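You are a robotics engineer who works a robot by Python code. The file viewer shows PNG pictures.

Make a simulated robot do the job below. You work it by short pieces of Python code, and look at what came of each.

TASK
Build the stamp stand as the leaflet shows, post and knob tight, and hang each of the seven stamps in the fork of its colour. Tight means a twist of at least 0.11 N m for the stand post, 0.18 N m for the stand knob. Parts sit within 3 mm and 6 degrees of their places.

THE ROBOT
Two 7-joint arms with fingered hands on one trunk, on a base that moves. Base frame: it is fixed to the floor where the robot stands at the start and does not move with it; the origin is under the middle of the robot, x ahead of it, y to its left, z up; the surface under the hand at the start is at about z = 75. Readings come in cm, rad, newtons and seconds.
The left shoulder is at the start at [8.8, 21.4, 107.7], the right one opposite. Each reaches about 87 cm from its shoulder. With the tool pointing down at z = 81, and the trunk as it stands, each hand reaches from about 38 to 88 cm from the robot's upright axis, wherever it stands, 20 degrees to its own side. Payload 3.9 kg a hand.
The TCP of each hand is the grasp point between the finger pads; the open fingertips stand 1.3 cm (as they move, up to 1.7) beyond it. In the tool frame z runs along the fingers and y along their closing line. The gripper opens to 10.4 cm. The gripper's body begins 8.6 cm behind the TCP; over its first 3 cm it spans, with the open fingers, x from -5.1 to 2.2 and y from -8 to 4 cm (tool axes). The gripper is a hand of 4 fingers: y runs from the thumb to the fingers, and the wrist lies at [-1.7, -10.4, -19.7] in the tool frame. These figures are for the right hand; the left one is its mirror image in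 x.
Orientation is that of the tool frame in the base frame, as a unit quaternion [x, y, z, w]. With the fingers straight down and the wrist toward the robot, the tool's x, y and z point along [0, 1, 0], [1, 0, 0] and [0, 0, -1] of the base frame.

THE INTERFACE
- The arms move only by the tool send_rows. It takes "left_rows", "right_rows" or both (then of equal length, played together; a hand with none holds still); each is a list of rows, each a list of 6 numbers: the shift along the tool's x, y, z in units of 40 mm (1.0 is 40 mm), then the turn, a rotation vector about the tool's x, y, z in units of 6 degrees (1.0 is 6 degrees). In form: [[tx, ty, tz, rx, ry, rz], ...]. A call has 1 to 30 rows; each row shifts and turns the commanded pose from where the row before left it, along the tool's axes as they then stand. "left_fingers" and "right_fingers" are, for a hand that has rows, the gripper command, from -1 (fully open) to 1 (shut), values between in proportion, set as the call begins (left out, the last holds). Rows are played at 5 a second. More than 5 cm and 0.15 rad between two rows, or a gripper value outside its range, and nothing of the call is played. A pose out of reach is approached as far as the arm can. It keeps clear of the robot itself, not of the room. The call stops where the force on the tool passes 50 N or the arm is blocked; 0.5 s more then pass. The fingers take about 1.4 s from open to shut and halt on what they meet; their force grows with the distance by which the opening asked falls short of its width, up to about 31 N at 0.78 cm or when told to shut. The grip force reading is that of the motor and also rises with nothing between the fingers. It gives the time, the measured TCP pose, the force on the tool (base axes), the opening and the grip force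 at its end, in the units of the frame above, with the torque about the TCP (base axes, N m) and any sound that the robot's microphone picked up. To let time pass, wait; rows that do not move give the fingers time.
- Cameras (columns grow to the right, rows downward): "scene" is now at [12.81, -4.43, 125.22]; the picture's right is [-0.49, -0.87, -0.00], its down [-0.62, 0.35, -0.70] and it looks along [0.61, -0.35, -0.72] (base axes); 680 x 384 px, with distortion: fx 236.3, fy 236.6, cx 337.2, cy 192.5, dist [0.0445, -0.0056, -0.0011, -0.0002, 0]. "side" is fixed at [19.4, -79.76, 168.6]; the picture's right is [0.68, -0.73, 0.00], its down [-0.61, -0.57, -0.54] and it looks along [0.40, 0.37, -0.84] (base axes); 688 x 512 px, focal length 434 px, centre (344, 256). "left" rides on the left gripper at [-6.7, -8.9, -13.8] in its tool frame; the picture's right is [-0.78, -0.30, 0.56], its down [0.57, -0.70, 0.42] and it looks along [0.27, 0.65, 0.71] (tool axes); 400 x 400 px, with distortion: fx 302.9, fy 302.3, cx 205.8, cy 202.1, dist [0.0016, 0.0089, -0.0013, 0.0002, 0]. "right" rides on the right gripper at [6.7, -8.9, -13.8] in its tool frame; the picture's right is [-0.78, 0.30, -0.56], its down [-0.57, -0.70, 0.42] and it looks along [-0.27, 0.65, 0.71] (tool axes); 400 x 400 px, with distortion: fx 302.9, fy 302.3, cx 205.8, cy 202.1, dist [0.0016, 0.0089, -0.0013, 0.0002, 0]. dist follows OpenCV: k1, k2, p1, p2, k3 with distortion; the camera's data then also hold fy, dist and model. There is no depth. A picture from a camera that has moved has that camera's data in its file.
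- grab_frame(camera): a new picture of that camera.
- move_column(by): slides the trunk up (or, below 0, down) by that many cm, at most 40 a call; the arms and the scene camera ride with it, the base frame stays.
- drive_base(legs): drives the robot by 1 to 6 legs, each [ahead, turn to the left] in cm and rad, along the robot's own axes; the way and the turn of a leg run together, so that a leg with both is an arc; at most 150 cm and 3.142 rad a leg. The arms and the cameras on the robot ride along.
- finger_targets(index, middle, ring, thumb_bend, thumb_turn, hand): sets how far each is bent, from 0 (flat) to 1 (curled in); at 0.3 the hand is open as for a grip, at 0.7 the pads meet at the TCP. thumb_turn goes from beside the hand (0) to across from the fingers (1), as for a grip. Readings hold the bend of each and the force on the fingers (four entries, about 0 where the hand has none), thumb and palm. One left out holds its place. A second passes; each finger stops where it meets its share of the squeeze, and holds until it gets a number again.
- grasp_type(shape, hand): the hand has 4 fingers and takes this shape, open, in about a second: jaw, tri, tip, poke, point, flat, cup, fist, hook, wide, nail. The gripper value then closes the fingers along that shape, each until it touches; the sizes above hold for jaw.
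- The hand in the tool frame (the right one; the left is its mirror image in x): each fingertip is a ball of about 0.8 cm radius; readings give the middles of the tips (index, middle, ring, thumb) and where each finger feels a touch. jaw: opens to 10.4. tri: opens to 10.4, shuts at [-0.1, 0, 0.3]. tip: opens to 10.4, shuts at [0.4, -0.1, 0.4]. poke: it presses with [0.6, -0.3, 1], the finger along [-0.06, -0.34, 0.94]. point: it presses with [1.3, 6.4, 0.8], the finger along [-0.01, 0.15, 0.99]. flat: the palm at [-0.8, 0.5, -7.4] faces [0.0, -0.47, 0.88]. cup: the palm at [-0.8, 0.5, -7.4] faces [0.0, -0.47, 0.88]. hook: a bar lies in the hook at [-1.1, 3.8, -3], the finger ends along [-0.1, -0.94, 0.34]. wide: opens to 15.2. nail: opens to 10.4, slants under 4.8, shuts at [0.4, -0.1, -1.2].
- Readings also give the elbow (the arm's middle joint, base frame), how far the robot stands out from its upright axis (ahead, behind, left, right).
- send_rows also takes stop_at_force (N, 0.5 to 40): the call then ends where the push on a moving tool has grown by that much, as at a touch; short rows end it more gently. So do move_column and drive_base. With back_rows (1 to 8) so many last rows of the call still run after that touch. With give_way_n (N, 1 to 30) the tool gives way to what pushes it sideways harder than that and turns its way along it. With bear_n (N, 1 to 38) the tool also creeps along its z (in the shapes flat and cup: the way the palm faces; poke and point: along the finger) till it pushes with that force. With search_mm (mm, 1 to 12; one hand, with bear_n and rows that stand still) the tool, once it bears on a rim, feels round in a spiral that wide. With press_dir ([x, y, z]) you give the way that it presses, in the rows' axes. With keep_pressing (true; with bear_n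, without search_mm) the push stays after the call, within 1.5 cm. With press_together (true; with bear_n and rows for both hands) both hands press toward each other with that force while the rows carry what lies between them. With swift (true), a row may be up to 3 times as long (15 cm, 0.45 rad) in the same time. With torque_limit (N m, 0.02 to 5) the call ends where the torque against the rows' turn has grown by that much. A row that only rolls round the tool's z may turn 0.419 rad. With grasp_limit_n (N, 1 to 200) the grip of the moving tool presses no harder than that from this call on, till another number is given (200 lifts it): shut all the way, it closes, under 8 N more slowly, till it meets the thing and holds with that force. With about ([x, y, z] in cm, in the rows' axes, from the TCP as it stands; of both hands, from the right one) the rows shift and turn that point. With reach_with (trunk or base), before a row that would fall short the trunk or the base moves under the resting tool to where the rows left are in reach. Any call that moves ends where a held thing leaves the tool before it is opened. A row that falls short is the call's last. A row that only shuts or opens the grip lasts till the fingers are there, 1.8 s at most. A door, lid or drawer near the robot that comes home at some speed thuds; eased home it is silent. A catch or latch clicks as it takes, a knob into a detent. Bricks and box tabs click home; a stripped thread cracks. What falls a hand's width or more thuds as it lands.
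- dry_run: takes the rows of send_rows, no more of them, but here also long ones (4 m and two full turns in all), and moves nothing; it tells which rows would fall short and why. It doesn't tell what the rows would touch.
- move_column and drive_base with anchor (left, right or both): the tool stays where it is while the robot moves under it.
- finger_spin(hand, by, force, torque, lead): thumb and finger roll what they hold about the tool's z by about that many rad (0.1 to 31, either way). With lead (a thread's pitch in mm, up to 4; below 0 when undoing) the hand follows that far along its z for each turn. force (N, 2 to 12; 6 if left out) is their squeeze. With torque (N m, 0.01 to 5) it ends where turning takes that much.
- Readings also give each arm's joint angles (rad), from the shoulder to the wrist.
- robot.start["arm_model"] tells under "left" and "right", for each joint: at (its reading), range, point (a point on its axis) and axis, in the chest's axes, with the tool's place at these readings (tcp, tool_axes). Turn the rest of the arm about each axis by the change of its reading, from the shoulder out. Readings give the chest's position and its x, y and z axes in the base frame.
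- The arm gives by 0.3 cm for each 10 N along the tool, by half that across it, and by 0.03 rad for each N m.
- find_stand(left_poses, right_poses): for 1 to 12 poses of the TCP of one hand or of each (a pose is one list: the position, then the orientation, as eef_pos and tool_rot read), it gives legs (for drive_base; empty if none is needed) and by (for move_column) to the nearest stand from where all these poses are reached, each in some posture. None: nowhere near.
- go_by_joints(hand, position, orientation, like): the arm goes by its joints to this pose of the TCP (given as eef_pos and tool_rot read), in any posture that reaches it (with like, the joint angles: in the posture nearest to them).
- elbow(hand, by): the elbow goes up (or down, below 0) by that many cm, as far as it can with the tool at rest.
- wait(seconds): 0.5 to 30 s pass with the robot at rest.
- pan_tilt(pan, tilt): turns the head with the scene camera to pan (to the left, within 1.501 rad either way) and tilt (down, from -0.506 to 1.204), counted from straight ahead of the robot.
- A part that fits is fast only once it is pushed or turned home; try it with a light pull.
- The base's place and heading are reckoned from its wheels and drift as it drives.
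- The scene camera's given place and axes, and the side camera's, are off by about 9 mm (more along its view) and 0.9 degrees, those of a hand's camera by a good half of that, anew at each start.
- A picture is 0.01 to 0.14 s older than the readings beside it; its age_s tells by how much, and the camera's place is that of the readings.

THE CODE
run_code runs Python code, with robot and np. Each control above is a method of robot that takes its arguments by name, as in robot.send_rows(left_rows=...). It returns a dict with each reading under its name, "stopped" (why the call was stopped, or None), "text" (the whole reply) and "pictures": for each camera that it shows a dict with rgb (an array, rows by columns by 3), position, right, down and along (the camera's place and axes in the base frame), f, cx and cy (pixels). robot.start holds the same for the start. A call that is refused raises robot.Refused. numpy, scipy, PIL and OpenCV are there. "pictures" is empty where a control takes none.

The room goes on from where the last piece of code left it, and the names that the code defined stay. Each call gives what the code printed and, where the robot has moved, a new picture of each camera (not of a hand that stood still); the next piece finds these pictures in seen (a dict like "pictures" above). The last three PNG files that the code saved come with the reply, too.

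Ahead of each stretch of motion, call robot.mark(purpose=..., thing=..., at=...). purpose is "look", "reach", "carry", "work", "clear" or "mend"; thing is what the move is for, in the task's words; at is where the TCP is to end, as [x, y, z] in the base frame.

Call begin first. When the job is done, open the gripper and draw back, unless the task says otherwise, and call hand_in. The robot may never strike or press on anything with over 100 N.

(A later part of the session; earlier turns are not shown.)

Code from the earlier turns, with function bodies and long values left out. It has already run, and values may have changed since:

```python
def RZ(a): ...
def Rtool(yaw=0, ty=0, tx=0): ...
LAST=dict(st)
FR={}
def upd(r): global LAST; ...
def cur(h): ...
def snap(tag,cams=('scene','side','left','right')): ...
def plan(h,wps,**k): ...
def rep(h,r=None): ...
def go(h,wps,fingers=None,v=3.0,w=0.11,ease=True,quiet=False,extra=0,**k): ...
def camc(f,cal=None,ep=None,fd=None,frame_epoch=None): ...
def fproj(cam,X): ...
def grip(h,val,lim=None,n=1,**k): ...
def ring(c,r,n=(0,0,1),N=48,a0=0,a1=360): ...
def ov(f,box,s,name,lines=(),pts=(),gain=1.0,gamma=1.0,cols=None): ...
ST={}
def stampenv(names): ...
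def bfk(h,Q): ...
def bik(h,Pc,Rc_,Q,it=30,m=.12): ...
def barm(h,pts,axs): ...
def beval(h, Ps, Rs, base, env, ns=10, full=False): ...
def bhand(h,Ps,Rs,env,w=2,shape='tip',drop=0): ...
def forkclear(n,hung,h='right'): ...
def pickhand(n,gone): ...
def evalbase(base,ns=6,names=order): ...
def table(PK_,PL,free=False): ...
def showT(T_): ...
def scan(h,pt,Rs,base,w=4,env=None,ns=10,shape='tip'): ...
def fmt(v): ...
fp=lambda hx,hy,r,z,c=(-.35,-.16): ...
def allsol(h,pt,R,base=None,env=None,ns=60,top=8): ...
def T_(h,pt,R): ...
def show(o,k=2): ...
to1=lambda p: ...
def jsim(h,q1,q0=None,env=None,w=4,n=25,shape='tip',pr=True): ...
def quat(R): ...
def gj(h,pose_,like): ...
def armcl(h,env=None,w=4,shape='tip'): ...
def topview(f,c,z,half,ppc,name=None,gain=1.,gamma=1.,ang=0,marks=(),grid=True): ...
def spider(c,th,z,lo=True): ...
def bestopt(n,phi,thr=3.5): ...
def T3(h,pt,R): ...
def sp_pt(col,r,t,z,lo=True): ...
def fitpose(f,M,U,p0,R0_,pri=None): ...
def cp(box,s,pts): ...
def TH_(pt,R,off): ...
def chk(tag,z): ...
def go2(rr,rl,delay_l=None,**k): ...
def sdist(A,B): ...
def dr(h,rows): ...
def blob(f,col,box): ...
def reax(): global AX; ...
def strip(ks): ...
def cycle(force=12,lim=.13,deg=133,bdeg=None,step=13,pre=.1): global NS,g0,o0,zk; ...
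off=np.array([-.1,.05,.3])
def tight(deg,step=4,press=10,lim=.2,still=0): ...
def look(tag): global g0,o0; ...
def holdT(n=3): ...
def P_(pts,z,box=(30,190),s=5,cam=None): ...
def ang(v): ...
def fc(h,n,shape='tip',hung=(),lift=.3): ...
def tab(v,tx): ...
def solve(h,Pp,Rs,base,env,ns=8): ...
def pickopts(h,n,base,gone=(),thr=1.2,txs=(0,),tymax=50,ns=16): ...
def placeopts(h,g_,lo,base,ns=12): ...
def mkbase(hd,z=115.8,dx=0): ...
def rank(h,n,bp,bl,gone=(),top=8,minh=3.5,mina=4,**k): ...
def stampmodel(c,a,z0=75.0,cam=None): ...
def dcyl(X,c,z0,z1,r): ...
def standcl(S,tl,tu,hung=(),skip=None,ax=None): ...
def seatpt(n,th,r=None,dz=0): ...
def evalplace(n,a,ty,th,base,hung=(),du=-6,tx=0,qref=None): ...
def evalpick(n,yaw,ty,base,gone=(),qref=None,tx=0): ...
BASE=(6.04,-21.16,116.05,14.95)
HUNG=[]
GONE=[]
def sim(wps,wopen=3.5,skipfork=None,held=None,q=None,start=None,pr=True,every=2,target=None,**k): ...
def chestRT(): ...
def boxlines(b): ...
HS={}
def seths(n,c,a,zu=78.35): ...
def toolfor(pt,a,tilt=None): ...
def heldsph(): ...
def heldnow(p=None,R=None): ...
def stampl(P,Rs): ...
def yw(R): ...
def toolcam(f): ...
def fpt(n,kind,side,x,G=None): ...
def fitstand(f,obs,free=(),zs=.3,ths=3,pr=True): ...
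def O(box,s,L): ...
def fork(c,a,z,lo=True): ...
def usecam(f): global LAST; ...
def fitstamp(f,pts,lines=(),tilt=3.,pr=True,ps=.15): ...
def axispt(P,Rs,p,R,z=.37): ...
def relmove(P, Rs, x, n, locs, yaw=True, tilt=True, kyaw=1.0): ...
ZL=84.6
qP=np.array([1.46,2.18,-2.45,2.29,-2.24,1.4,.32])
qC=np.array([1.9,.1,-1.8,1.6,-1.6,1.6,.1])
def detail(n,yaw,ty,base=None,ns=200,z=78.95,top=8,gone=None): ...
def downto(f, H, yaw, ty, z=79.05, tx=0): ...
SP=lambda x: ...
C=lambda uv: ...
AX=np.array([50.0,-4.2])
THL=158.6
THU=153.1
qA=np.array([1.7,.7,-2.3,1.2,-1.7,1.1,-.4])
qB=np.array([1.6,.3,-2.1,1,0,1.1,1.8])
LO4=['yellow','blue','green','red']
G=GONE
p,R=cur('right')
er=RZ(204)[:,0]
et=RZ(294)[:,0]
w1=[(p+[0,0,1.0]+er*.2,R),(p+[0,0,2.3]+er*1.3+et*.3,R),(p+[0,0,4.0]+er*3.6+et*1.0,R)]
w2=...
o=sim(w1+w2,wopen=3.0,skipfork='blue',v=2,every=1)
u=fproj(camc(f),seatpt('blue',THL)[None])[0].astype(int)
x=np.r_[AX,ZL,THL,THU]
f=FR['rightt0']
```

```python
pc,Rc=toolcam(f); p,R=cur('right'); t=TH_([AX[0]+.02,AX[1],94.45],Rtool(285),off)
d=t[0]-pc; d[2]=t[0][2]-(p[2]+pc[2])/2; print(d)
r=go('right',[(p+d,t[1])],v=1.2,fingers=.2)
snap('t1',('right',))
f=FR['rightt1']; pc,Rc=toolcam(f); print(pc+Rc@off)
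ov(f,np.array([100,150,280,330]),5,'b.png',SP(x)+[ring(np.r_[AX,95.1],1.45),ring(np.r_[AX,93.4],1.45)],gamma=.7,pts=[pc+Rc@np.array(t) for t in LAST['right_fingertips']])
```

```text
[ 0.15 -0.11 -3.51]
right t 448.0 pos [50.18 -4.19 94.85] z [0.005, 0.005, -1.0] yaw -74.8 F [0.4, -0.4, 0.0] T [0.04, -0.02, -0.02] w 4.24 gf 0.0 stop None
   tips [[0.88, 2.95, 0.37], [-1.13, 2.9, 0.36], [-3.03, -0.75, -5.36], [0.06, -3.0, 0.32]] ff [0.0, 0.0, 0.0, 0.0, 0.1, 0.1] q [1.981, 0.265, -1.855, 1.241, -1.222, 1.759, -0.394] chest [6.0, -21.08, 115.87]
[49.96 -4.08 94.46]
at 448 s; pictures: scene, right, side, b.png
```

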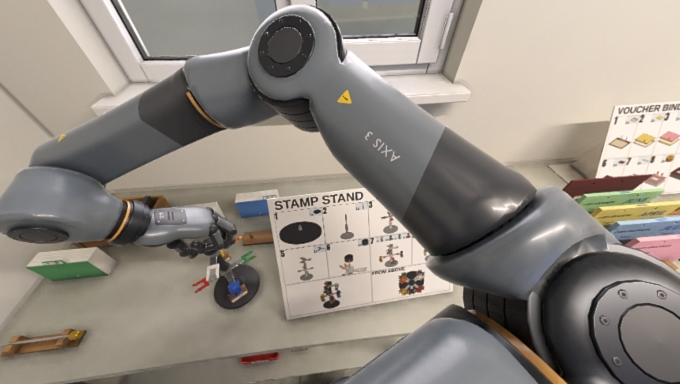

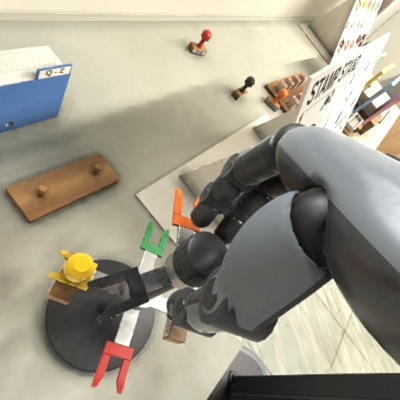

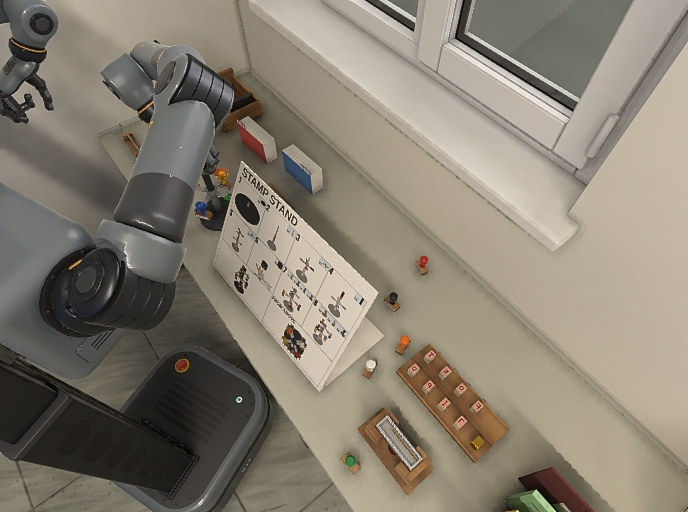

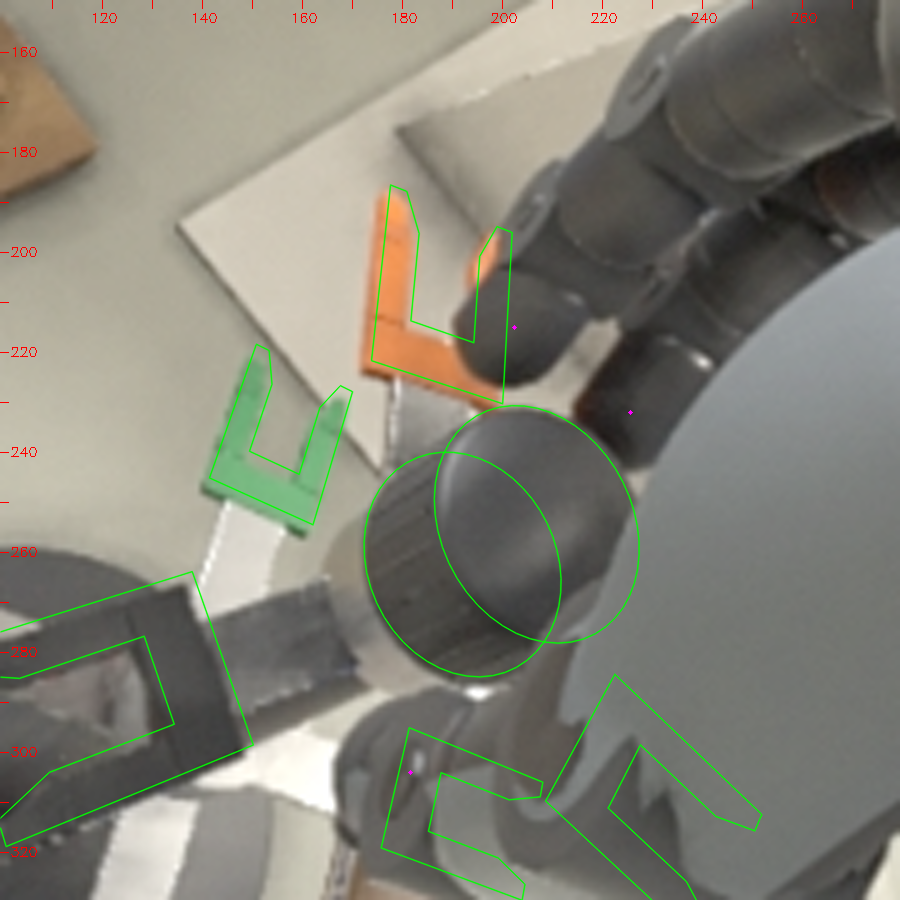

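```python
r=grip('right',1,26,n=6); print(LAST['right_touch'])
p0,R=cur('right')
robot.mark(purpose='work',thing='stamp stand (turn it to reach the free forks)',at=[float(v) for v in p0])
r=upd(robot.send_rows(right_rows=[[0,0,-.06,0,0,0],[0,0,-.09,0,0,0],[0,0,-.075,0,0,0],[0.]*6,[0.]*6])); rep('right'); print(LAST['right_mean force'],LAST['right_touch'])
snap('t2',('scene','right'))
f=FR['rightt2']
ov(f,np.array([30,170,260,400]),4,'b.png',gamma=.7)
ov(FR['scenet2'],np.array([180,225,275,320]),10,'a.png',[ring(np.r_[AX,75.6],5.5)],gamma=.8)
```

```text
right t 450.8 pos [50.18 -4.16 94.83] z [0.005, 0.005, -1.0] yaw -74.7 F [-0.7, 1.2, 0.2] T [0.02, 0.01, 0.03] w 1.83 gf 25.9 stop None
   tips [[0.83, 1.8, 0.38], [-1.14, 1.55, 0.47], [-3.02, -0.53, -6.38], [-0.02, -1.88, 0.28]] ff [10.7, 11.8, 0.0, 0.0, 22.8, 0.0] q [1.981, 0.264, -1.855, 1.239, -1.222, 1.759, -0.396] chest [6.0, -21.07, 115.89]
[[0.69, 1.3, 0.34], [-0.92, 1.19, 0.41], None, [0.15, -1.43, 0.28]]
right t 451.8 pos [50.37 -4.18 95.18] z [0.002, 0.0, -1.0] yaw -74.7 F [0.6, -0.1, -13.0] T [0.01, 0.0, 0.02] w 1.69 gf 26.2 stop None
   tips [[0.76, 1.86, 0.37], [-1.14, 1.55, 0.47], [-3.02, -0.53, -6.38], [0.02, -1.76, 0.22]] ff [12.1, 10.7, 0.1, 0.0, 21.6, 0.0] q [1.986, 0.272, -1.85, 1.243, -1.218, 1.766, -0.4] chest [6.1, -21.07, 115.69]
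[0.05, -0.12, -12.24] [[0.67, 1.44, 0.51], [-0.89, 1.18, 0.4], None, [0.15, -1.34, 0.26]]
at 452 s; pictures: scene, right, side, b.png, a.png
```

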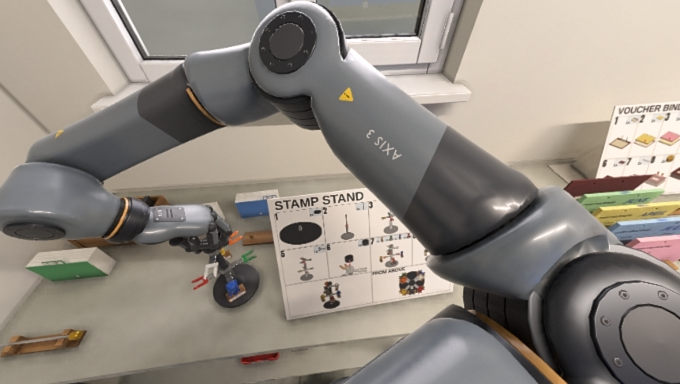

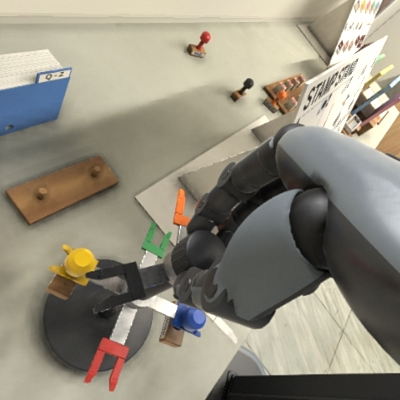

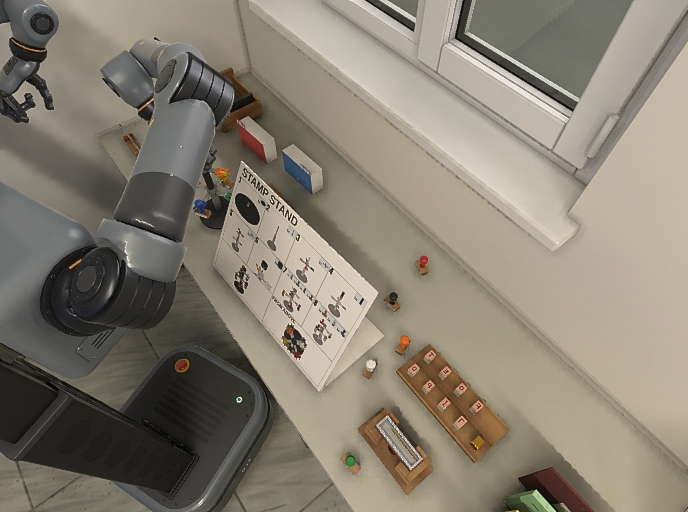

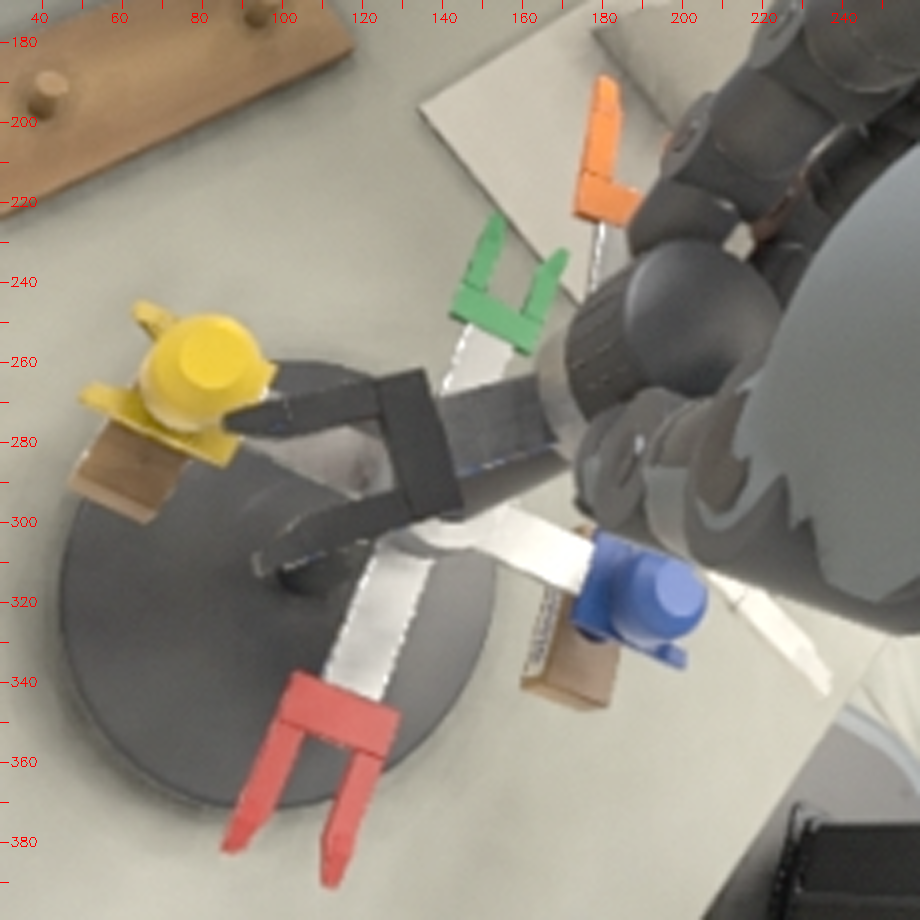

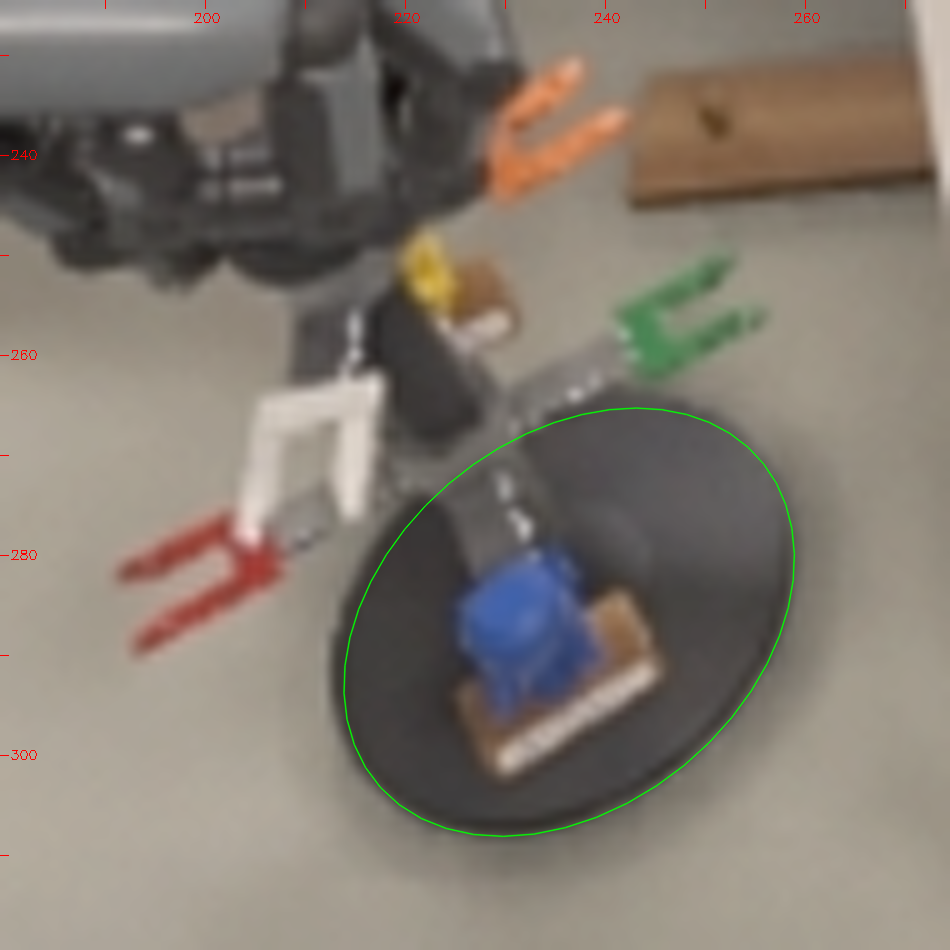

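```python
wt=np.r_[.25,.5,.8,np.ones(11),.8,.5,.25]; wt=wt/wt.sum()*96
rows=[[0,0,0,0,0,float(a/6)] for a in wt]; rows[0][2]=-.04; rows[1][2]=-.03
r=upd(robot.send_rows(right_rows=rows,about=[-.05,.0,.3],torque_limit=.15)); rep('right'); print(r['text'][:200])
snap('t3',('scene','right'))
f=FR['rightt3']
x=np.r_[AX,ZL+.5,58.5,53]
ov(f,np.array([30,170,260,400]),4,'b.png',SP(x),gamma=.7)
ov(FR['scenet3'],np.array([180,225,275,320]),10,'a.png',[ring(np.r_[AX,75.6],5.5)],gamma=.8)
```

```text
right t 456.7 pos [49.98 -4.27 95.94] z [-0.004, 0.001, -1.0] yaw -170.9 F [-0.2, 0.9, -13.5] T [-0.01, 0.02, -0.02] w 1.66 gf 25.8 stop None
   tips [[0.76, 1.86, 0.37], [-1.1, 1.68, 0.38], [-3.02, -0.53, -6.38], [0.0, -1.88, 0.28]] ff [11.8, 11.4, 0.0, 0.0, 21.6, 0.0] q [1.738, 0.45, -1.801, 1.093, -0.613, 1.628, 0.892] chest [6.06, -21.16, 115.99]
time: 456.7
left_eef_pos: [31.33, 31.58, 100.9]
left_tool_rot: [-0.642, 0.767, 0.001, 0.001]
left_ft_force: [0.1, 0.0, -0.1]
left_wrist_torque: [-0.01, 0.02, -0.01]
left_grip_width: 4.31
left_grip_for
at 457 s; pictures: scene, right, side, b.png, a.png
```

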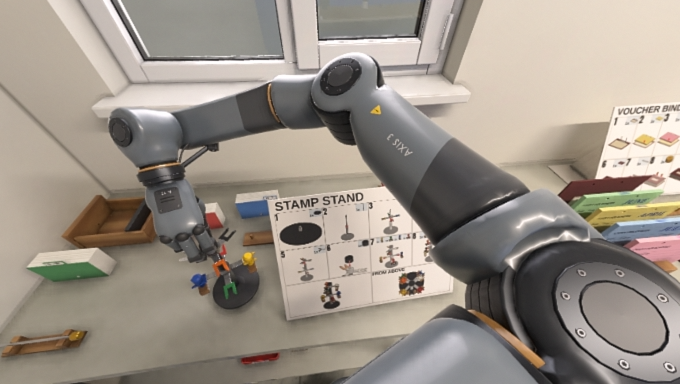

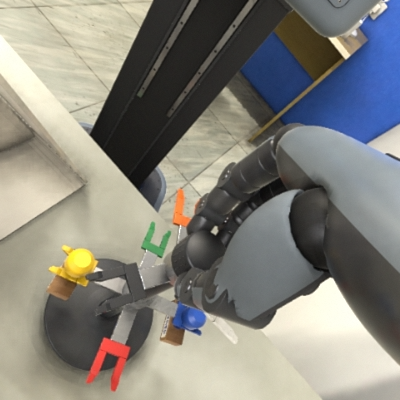

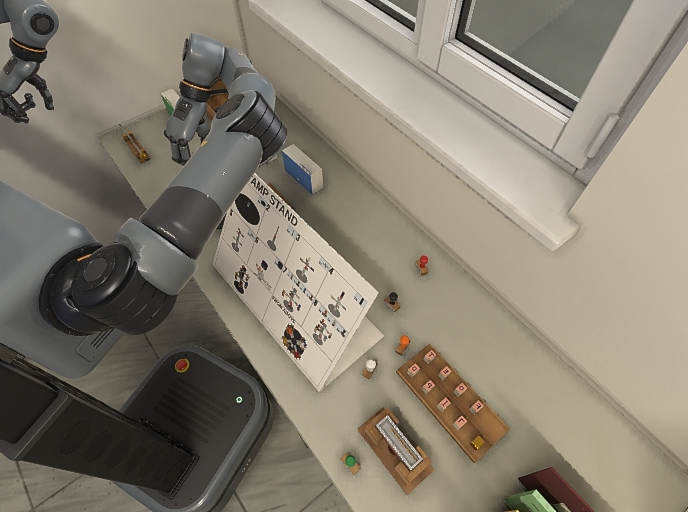

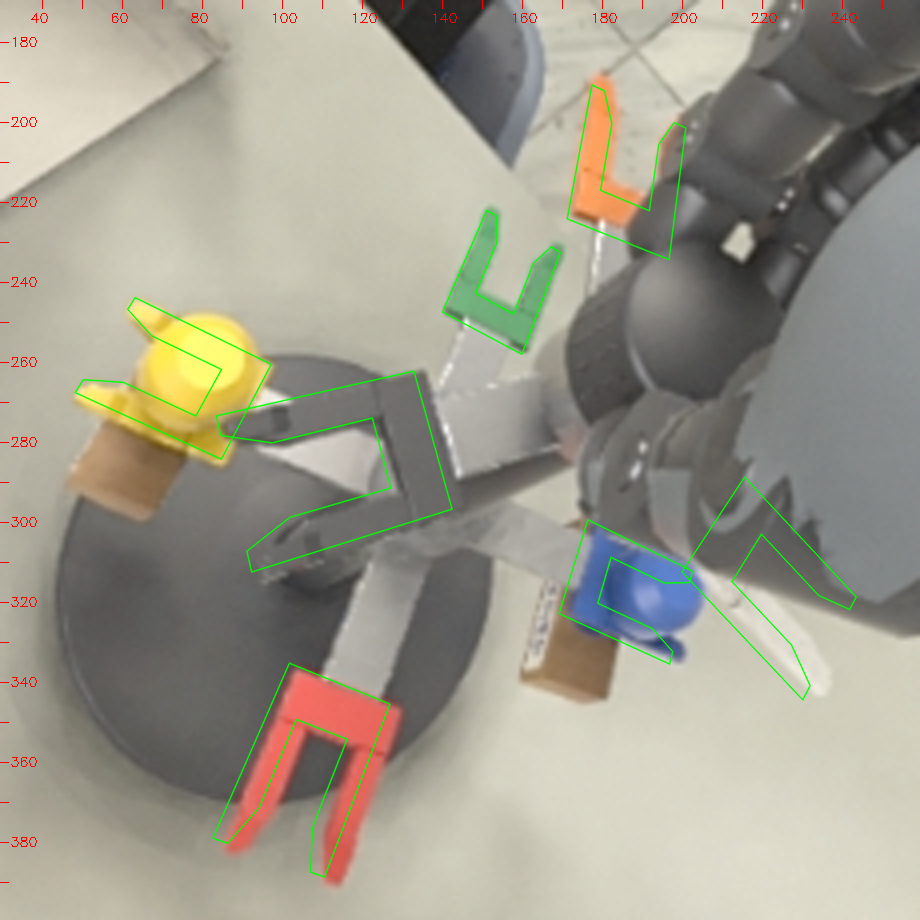

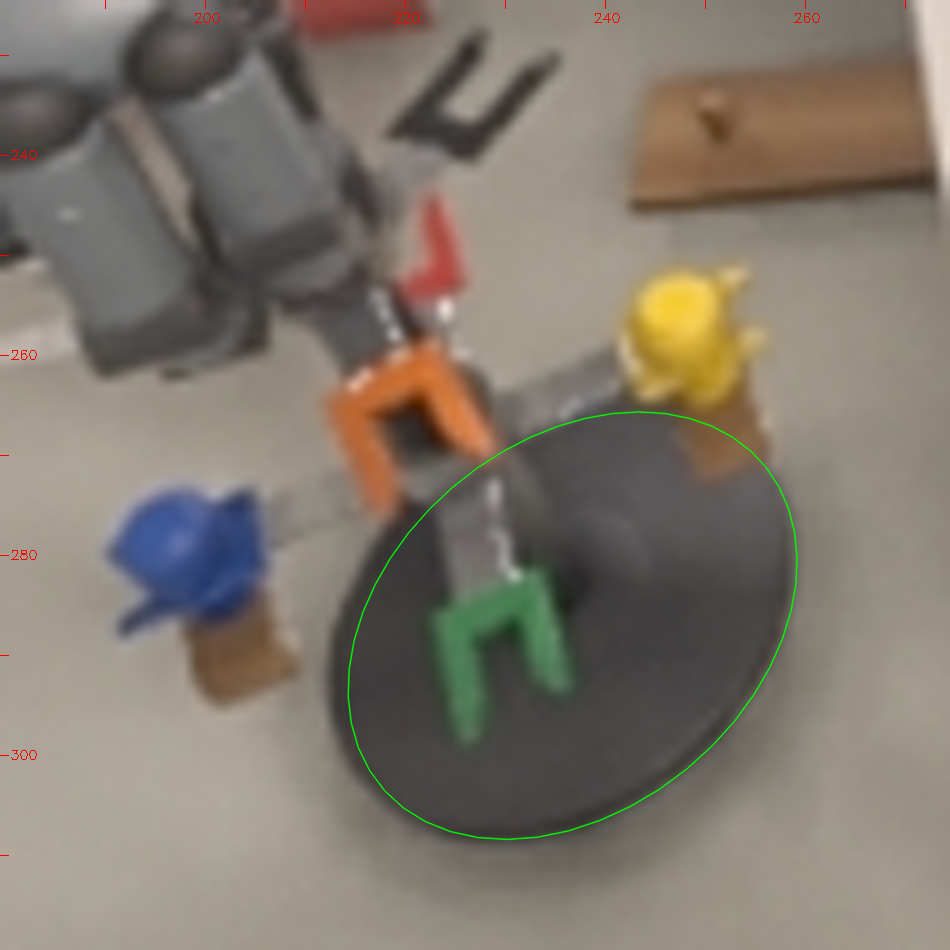

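```python
r=upd(robot.send_rows(right_rows=[[0,0,z_/4,0,0,0] for z_ in (.2,.28,.25,.22,.2,.15)]+[[0.]*6]*2)); rep('right'); print(LAST['right_mean force'])
```

```text
right t 458.4 pos [50.14 -4.24 94.9 ] z [-0.004, 0.001, -1.0] yaw -170.9 F [-0.3, -1.2, -8.0] T [0.02, 0.01, 0.06] w 1.71 gf 26.1 stop None
   tips [[0.76, 1.86, 0.37], [-1.13, 1.58, 0.44], [-3.02, -0.53, -6.38], [0.0, -1.88, 0.28]] ff [12.2, 11.0, 0.0, 0.0, 21.9, 0.0] q [1.721, 0.44, -1.806, 1.082, -0.62, 1.618, 0.883] chest [6.03, -21.21, 115.99]
[0.25, -1.07, -8.46]
at 458 s; pictures: scene, right, side
```

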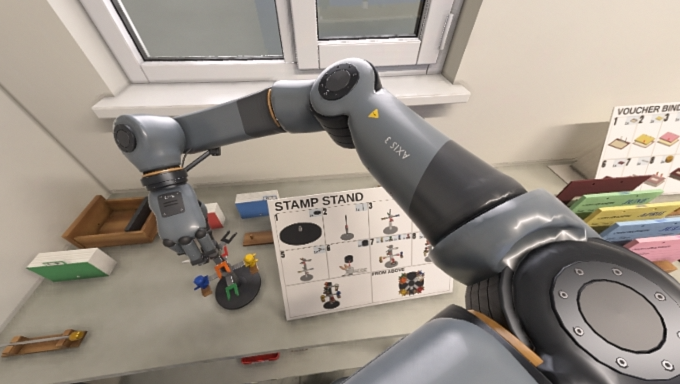

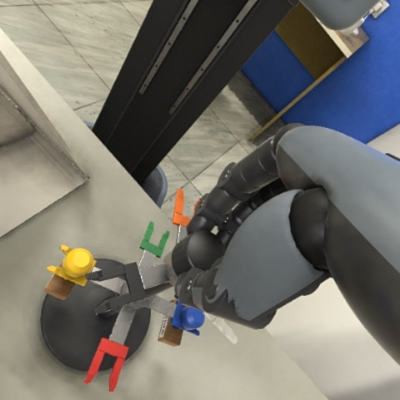

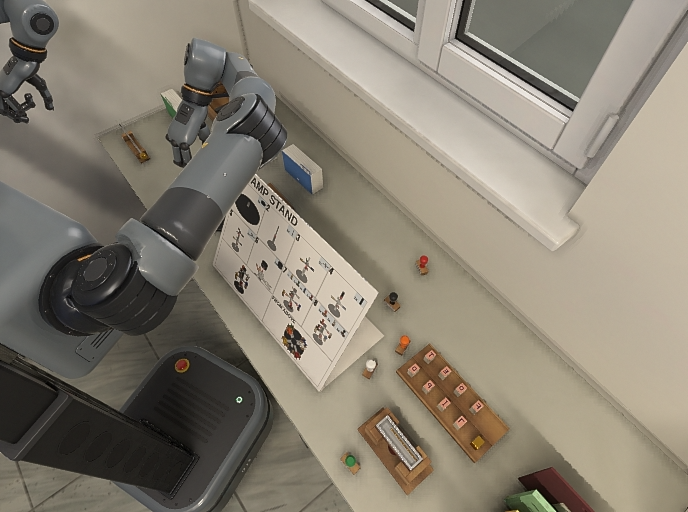

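```python
r=upd(robot.send_rows(right_rows=[[0,0,.04,0,0,0],[0,0,.035,0,0,0]]+[[0.]*6]*2)); rep('right'); print(LAST['right_mean force'])
if LAST['right_mean force'][2]>-4.5:
    p,R=cur('right'); robot.mark(purpose='clear',thing='stand knob',at=[float(v) for v in p+[0,0,3.5]])
    r=grip('right',.2,n=3)
    snap('t4',('scene','right'))
    ov(FR['rightt4'],np.array([30,170,260,400]),4,'b.png',gamma=.8)
```

```text
right t 459.3 pos [50.11 -4.27 94.66] z [-0.005, 0.004, -1.0] yaw -170.9 F [1.3, -1.7, -1.6] T [-0.01, 0.02, 0.04] w 1.69 gf 26.0 stop None
   tips [[0.76, 1.86, 0.37], [-1.13, 1.58, 0.44], [-3.02, -0.53, -6.38], [0.0, -1.88, 0.28]] ff [12.9, 11.0, 0.0, 0.1, 23.4, 0.1] q [1.719, 0.436, -1.806, 1.08, -0.621, 1.616, 0.883] chest [6.02, -21.17, 116.13]
[1.29, -2.24, -1.01]
right t 463.2 pos [50.23 -4.36 94.81] z [-0.005, 0.004, -1.0] yaw -170.9 F [-0.2, 0.3, -0.1] T [-0.03, 0.01, 0.03] w 4.26 gf 0.1 stop None
   tips [[0.93, 2.86, 0.41], [-1.09, 2.89, 0.35], [-3.0, -0.71, -5.37], [-0.07, -2.9, 0.27]] ff [0.0, 0.1, 0.0, 0.0, 0.0, 0.1] q [1.721, 0.44, -1.806, 1.079, -0.621, 1.62, 0.881] chest [5.98, -21.14, 116.12]
at 463 s; pictures: scene, right, side, b.png
```

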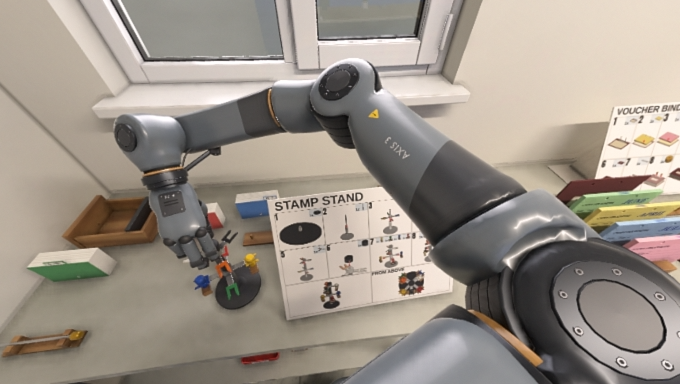

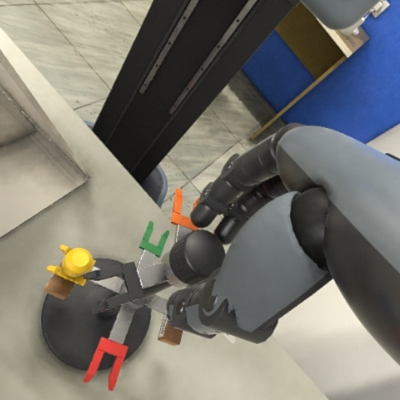

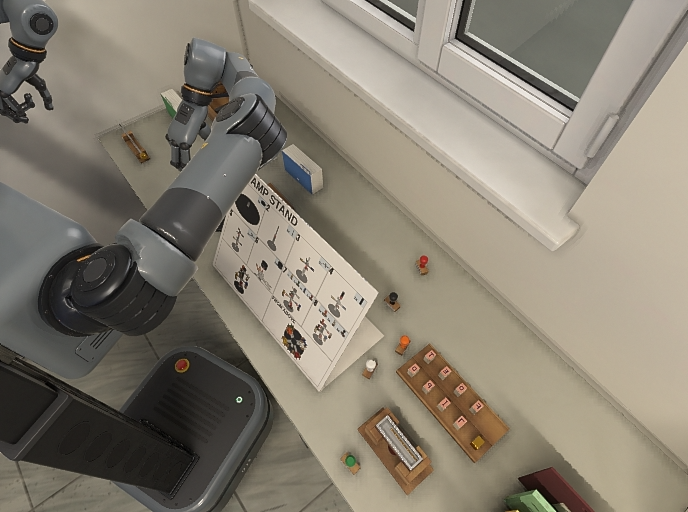

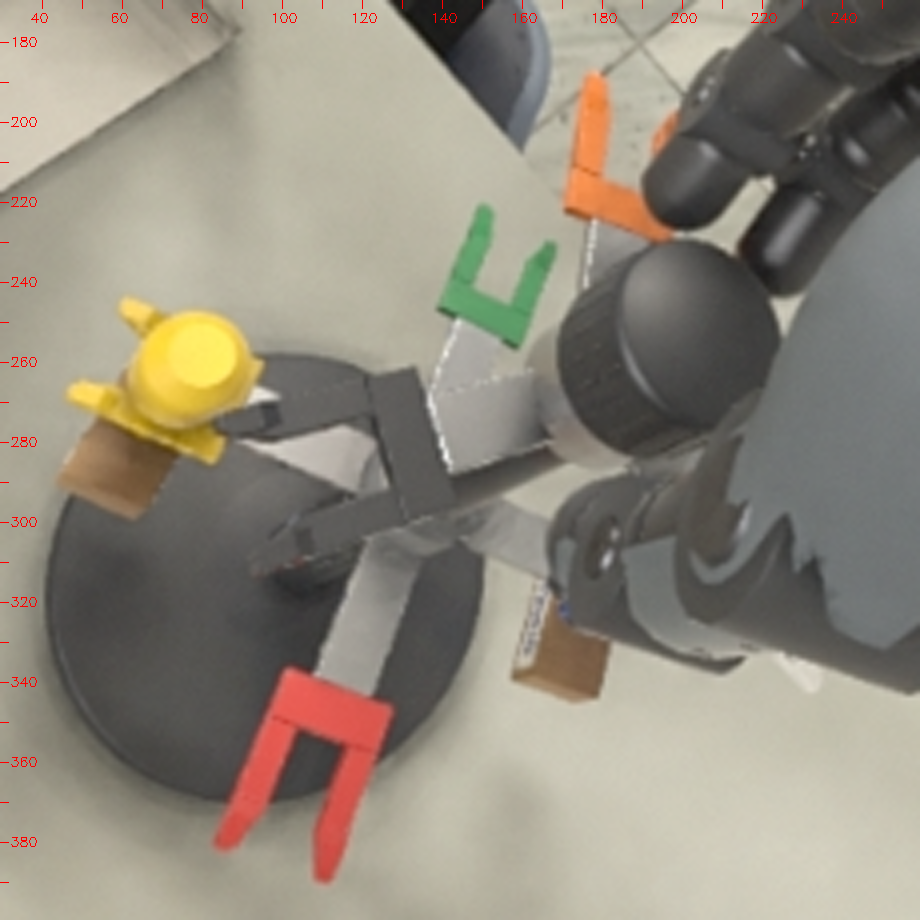

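```python
f=FR['rightt4']; THL,THU=59.,53.5
obs=O((30,170),4,[('red','b',1,(286,667)),('red','b',-1,(394,708)),('red','s',1,(270,716)),('red','s',-1,(378,752)),('green','b',-1,(516,346)),('green','b',1,(440,309)),('orange','b',1,(567,207)),('orange','s',1,(572,170)),('black','b',-1,(416,367)),('black','s',-1,(367,378)),('black','b',1,(455,503)),('black','s',1,(404,520)),('yellow','b',1,(217,461))])
# check the side signs against the model first
x0=np.r_[AX,ZL,THL,THU]
print([(o[0],o[1],o[2],(fproj(camc(f),fpt(*o[:3],x0)[None])[0]-o[3]).round()) for o in obs])
```

```text
[('red', 'b', 1, array([30.,  7.])), ('red', 'b', -1, array([-22., -13.])), ('red', 's', 1, array([30.,  6.])), ('red', 's', -1, array([-23., -13.])), ('green', 'b', -1, array([ 4., -1.])), ('green', 'b', 1, array([ 3., -2.])), ('orange', 'b', 1, array([ 4., -1.])), ('orange', 's', 1, array([ 5., -2.])), ('black', 'b', -1, array([ 4., -3.])), ('black', 's', -1, array([ 4., -2.])), ('black', 'b', 1, array([ 5., -2.])), ('black', 's', 1, array([ 5., -2.])), ('yellow', 'b', 1, array([ 4., -3.]))]
at 463 s; pictures: none, as the robot has not moved
```

```python
def autosign(f,obs,x0):
    out=[]
    for n,k,s,u in obs:
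        d=[np.linalg.norm(fproj(camc(f),fpt(n,k,s_,x0)[None])[0]-u) for s_ in (1,-1)]; out.append((n,k,(1,-1)[int(np.argmin(d))],u))
    return out
obs=autosign(f,obs,x0); x=fitstand(f,obs)
AX=(x[:2]+AX+(cur('right')[0]-toolcam(f)[0])[:2]*0)/2 if False else x[:2]; THL,THU=x[3],x[4]
print(cur('right')[0],toolcam(f)[0])
Gr=ST['green'][0]
for a in (42,50): evalplace('green',a,22,THL,BASE,HUNG,du=THU-THL,qref=qC); evalpick('green',87+a-90+180,22,BASE,GONE,qref=qP)
p,R=cur('right'); gy=87+47-90+180
w=[(p+[0,0,3.3],R),(np.array([47,-11,101.5]),Rtool(190,2)),(np.array([42,-35,101.5]),Rtool(195,5)),(np.array([37,-58,97.]),Rtool(207,12)),(np.array([31.3,-70.3,88.5]),Rtool(gy-3,19)),T3('right',[Gr[0],Gr[1],82.4],Rtool(gy,22))]
o=sim(w,wopen=3.2,target='green',v=3.6,w=.125,every=2)
o2=sim([T3('right',[Gr[0],Gr[1],79.0],Rtool(gy,22))],q=o[-1][2],start=o[-1][:2],wopen=3.0,target='green',pr=False)
st=o2[-1][:2]; q_=o2[-1][2]
HS['p']=st[1].T@(np.r_[Gr[:2],78.35]-st[0]); HS['R']=st[1].T@RZ(87)
ag=THL+135-90
pre=toolfor(seatpt('green',THL,8.9,.5),ag); print(pre[0],yw(pre[1]))
wb=[(st[0]+[0,0,3.5],st[1]),(np.array([31.5,-70.3,89.5]),Rtool(gy-4,19)),(np.array([37.5,-57,97.5]),Rtool(205,12)),(np.array([42,-35,100.5]),Rtool(200,6)),(np.array([40.5,-17,97]),Rtool(218,12)),(np.array([39,-8.3,90.5]),Rtool(236,20)),pre]
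ob=sim(wb,q=q_,start=st,wopen=1.2,target='green',held=heldsph(),v=3.6,w=.125)
```

```text
x [50.26 -4.34 84.5  59.74 53.47] sd [0.02 0.02 0.06 0.21 0.25] res [ 1.1 -0.2 -0.  -0.7  0.3 -0.7 -0.1 -0.1  1.   0.2 -0.3 -0.9  0.5  0.6  1.  -0.2 -0.5 -0.3 -1.3 -0.  -0.2  1.  -0.5  1.  -0.2 -0.2]
[50.23 -4.36 94.81] [50.31 -4.19 94.79]
  green a 42 ty 22 th 59 phi 194 yaw 236: stand 1.6 forange env 6.7 leaf arm 9.2 [ 1.68  0.07 -1.81  1.06 -1.22  1.85  0.62]
  pick green yaw 219 ty 22 hand 2.7 table arm 7.2 (best 7.5) [ 1.36  2.36 -2.4   2.24 -2.34  1.3   0.12]
  green a 50 ty 22 th 59 phi 194 yaw 244: stand 1.5 forange env 6.4 leaf arm 10.4 [ 1.72  0.07 -1.83  1.12 -1.25  1.82  0.54]
  pick green yaw 227 ty 22 hand 2.7 table arm 8.3 (best 8.3) [ 1.25  2.36 -2.34  2.29 -2.44  1.23  0.1 ]
[50.2 -4.4 96.2] [ 1.74  0.45 -1.8   1.08 -0.61  1.64  0.89] e0.0 arm 12.5 leaf hand 10.4 leaf st 0.3 knob 
[ 49.   -6.7 100.4] [ 1.8   0.56 -1.77  1.23 -0.61  1.66  0.95] e0.0 arm 15.4 leaf hand 9.4 leaf st 4.0 knob 
[ 46.2 -13.7 101.5] [ 1.82  0.81 -1.77  1.56 -0.65  1.63  1.  ] e0.0 arm 12.4 leaf hand 4.6 leaf st 8.8 knob 
[ 44.7 -20.5 101.5] [ 1.82  1.03 -1.79  1.78 -0.72  1.63  0.98] e0.0 arm 11.1 leaf hand 4.3 leaf st 14.5 forange 
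[ 43.4 -27.7 101.5] [ 1.82  1.27 -1.82  1.97 -0.8   1.67  0.93] e0.0 arm 11.2 leaf hand 4.8 leaf st 20.1 forange 
[ 42.  -34.8 101.5] [ 1.82  1.51 -1.85  2.11 -0.9   1.75  0.84] e0.0 arm 11.3 leaf hand 5.4 leaf st 26.3 forange 
[ 40.6 -41.9 101. ] [ 1.81  1.75 -1.89  2.22 -1.06  1.86  0.7 ] e0.0 arm 11.2 leaf hand 5.8 leaf st 32.5 forange 
[ 39.3 -48.9  99.6] [ 1.78  2.   -1.92  2.29 -1.28  1.96  0.5 ] e0.0 arm 10.3 leaf hand 5.7 leaf st 37.1 forange 
[ 37.7 -55.6  97.8] [ 1.56  2.23 -1.78  2.34 -1.49  1.97  0.23] e0.0 arm 9.5 leaf hand 5.6 leaf st 40.9 forange 
[ 35.6 -61.9  95.4] [ 1.48  2.46 -1.82  2.39 -1.74  1.88 -0.03] e0.0 arm 9.5 leaf hand 6.3 leaf st 44.1 forange 
[ 33.  -68.   91.5] [ 0.79  2.54 -1.52  2.39 -1.78  1.37 -0.11] e0.1 arm 10.1 leaf hand 7.6 stick st 47.2 forange 
[ 30.4 -71.1  86.4] [ 0.71  2.46 -1.68  2.38 -2.05  1.17  0.02] e0.0 arm 10.0 leaf hand 3.4 stick st 48.4 forange 
[ 29.1 -71.7  82.8] [ 0.67  2.33 -1.76  2.36 -2.22  1.12  0.19] e0.0 arm 9.0 leaf hand 3.6 stick st 48.4 forange 
25 rows; max err 0.12 minq2 0.45 arm 9.0 leaf hand 3.4 stick stand 0.3 knob obj 99.0 
2 rows; max err 0.00 minq2 2.18 arm 6.9 leaf hand 2.8 table stand 47.8 fyellow obj 99.0 
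[41.62 -6.58 86.11] 241.73578109446152
[ 29.1 -71.7  80.5] [ 0.67  2.24 -1.8   2.31 -2.26  1.12  0.26] e0.0 arm 7.6 leaf hand 3.9 stick st 48.1 fyellow obj 3.9 stickb
[ 30.  -71.2  86.5] [ 0.7   2.48 -1.69  2.39 -2.06  1.16  0.02] e0.0 arm 10.4 leaf hand 4.3 stick st 48.7 forange obj 4.2 stick
[ 32.8 -68.7  91.7] [ 0.78  2.54 -1.52  2.38 -1.78  1.37 -0.11] e0.4 arm 10.1 leaf hand 7.5 stick st 47.6 forange obj 4.4 stick
[ 35.5 -62.8  95.5] [ 0.88  2.47 -1.35  2.38 -1.55  1.61 -0.03] e0.0 arm 9.6 leaf hand 7.3 leaf st 44.7 forange obj 6.6 leaf
[ 37.7 -56.2  97.7] [ 0.93  2.26 -1.21  2.33 -1.35  1.8   0.2 ] e0.0 arm 9.3 leaf hand 6.2 leaf st 41.2 forange obj 5.5 leaf
[ 39.7 -49.6  99.1] [ 0.97  2.01 -1.11  2.29 -1.23  1.91  0.45] e0.0 arm 9.7 leaf hand 5.8 leaf st 37.1 fblack obj 5.1 leaf
[ 41.3 -42.6 100.1] [ 1.08  1.71 -1.11  2.2  -1.13  1.98  0.72] e0.0 arm 10.2 leaf hand 5.4 leaf st 32.1 forange obj 4.9 leaf
[ 42.  -35.6 100.5] [ 1.19  1.45 -1.16  2.11 -1.06  1.96  0.93] e0.0 arm 10.5 leaf hand 5.6 leaf st 26.7 forange obj 5.1 leaf
[ 41.7 -28.5 100. ] [ 1.29  1.13 -1.21  2.01 -1.09  1.98  1.07] e0.0 arm 10.7 leaf hand 6.3 leaf st 20.4 forange obj 5.7 leaf
[ 41.  -21.5  98.4] [ 1.38  0.83 -1.3   1.85 -1.13  1.98  1.11] e0.0 arm 9.6 leaf hand 6.8 leaf st 13.6 forange obj 6.2 leaf
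[ 40.2 -15.1  96.2] [ 1.48  0.56 -1.4   1.66 -1.18  1.98  1.06] e0.0 arm 8.9 leaf hand 7.2 leaf st 7.4 forange obj 6.3 leaf
[39.1 -9.2 91.7] [ 1.56  0.26 -1.52  1.43 -1.28  1.98  0.93] e0.0 arm 8.7 leaf hand 8.5 leaf st 3.3 forange obj 5.1 fgreen
[40.8 -6.8 87.1] [ 1.56  0.12 -1.61  1.26 -1.4   1.96  0.76] e0.0 arm 7.6 leaf hand 7.5 leaf st 2.0 fgreen obj 1.8 fgreen
[41.6 -6.6 86.1] [ 1.55  0.1  -1.63  1.22 -1.43  1.95  0.72] e0.0 arm 7.3 leaf hand 7.0 leaf st 0.7 fgreen obj 1.3 fgreen
26 rows; max err 0.38 minq2 0.10 arm 7.3 leaf hand 3.9 stick stand 0.7 fgreen obj 1.3 fgreen
at 463 s; pictures: none, as the robot has not moved
```

```python
AX=np.array([50.2,-4.4]); gy=221
w=[(p+[0,0,3.3],R),(np.array([47,-11,101.5]),Rtool(189,2)),(np.array([42,-35,101.5]),Rtool(190,5)),(np.array([37,-59,96.5]),Rtool(200,14)),(np.array([31.5,-70.5,88.]),Rtool(211,21)),T3('right',[Gr[0],Gr[1],82.4],Rtool(gy-2,22))]
o=sim(w,wopen=3.2,target='green',v=3.6,w=.125,every=3)
print(robot.dry_run(right_rows=plan('right',w,v=3.6,w=.125))['text'][:100])
```

```text
[50.2 -4.4 96.2] [ 1.74  0.45 -1.8   1.08 -0.61  1.64  0.89] e0.0 arm 12.5 leaf hand 10.4 leaf st 0.4 knob 
[ 47.2 -10.4 101.5] [ 1.82  0.71 -1.76  1.43 -0.62  1.63  1.  ] e0.0 arm 13.8 leaf hand 6.7 leaf st 6.5 knob 
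[ 44.7 -20.5 101.5] [ 1.82  1.04 -1.79  1.79 -0.71  1.61  1.01] e0.0 arm 11.0 leaf hand 4.2 leaf st 14.4 forange 
[ 42.7 -31.3 101.5] [ 1.81  1.41 -1.84  2.04 -0.83  1.69  0.93] e0.0 arm 11.2 leaf hand 5.0 leaf st 23.0 forange 
[ 40.7 -41.9 101. ] [ 1.8   1.76 -1.89  2.2  -1.03  1.85  0.77] e0.0 arm 10.9 leaf hand 5.6 leaf st 32.5 forange 
[ 38.7 -52.4  98.7] [ 1.73  2.11 -1.92  2.28 -1.36  1.98  0.47] e0.0 arm 9.3 leaf hand 5.4 leaf st 39.3 fblack 
[ 36.  -61.9  95.3] [ 1.51  2.39 -1.86  2.32 -1.69  1.9   0.12] e0.0 arm 8.2 leaf hand 5.8 leaf st 44.1 forange 
[ 32.  -70.   88.9] [ 1.27  2.53 -1.96  2.32 -2.    1.55 -0.04] e0.0 arm 8.8 leaf hand 4.6 stick st 47.8 forange 
[ 29.1 -71.7  82.8] [ 1.2   2.45 -2.18  2.32 -2.27  1.31  0.05] e0.0 arm 9.2 leaf hand 3.4 stick st 48.1 forange 
25 rows; max err 0.02 minq2 0.45 arm 8.2 leaf hand 2.9 stick stand 0.4 knob obj 99.0 
every row is in reach
right fingertips at the last pose, as now bent (base frame): [[27.4, -74.2, 82
at 463 s; pictures: scene, side
```

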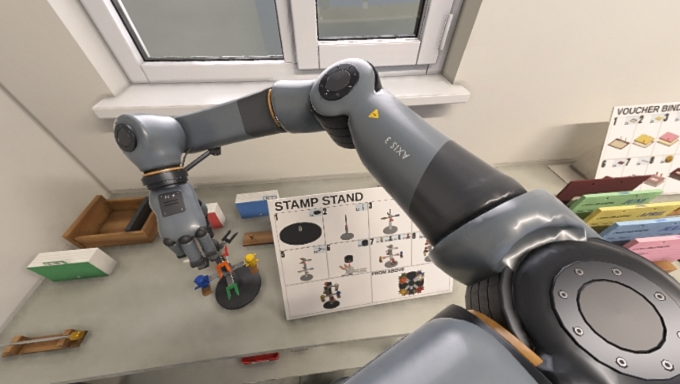

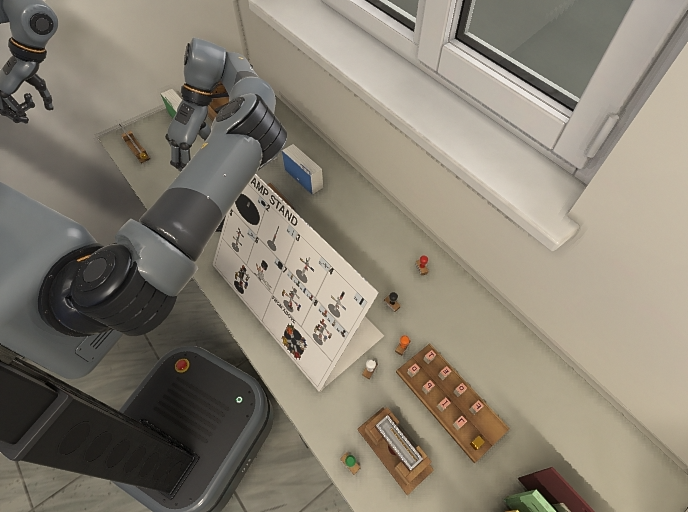

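```python
robot.mark(purpose='reach',thing='green stamp',at=[float(v) for v in T3('right',[Gr[0],Gr[1],79.05],Rtool(gy,22))[0]])
r=go('right',w,v=3.6,w=.125,fingers=.3)
snap('g0',('scene','side','right'))
f=FR['rightg0']
ov(f,np.array([130,220,260,350]),7,'a.png',stampmodel(Gr,ST['green'][1]))
x=np.r_[AX,ZL,THL,THU]
ov(FR['sceneg0'],np.array([180,220,275,315]),10,'b.png',SP(x),gamma=.8)
```

```text
right t 468.6 pos [ 28.93 -71.74  82.22] z [0.242, -0.287, -0.927] yaw -140.9 F [0.0, 0.3, 0.5] T [0.02, 0.01, -0.01] w 3.51 gf 0.0 stop None
   tips [[0.85, 2.59, 0.43], [-1.12, 2.65, 0.39], [-3.0, -0.71, -5.37], [-0.01, -2.63, 0.29]] ff [0.0, 0.0, 0.1, 0.1, 0.0, 0.1] q [0.948, 2.354, -1.991, 2.32, -2.206, 1.213, 0.147] chest [5.97, -21.17, 116.09]
at 469 s; pictures: scene, right, side, a.png, b.png
```

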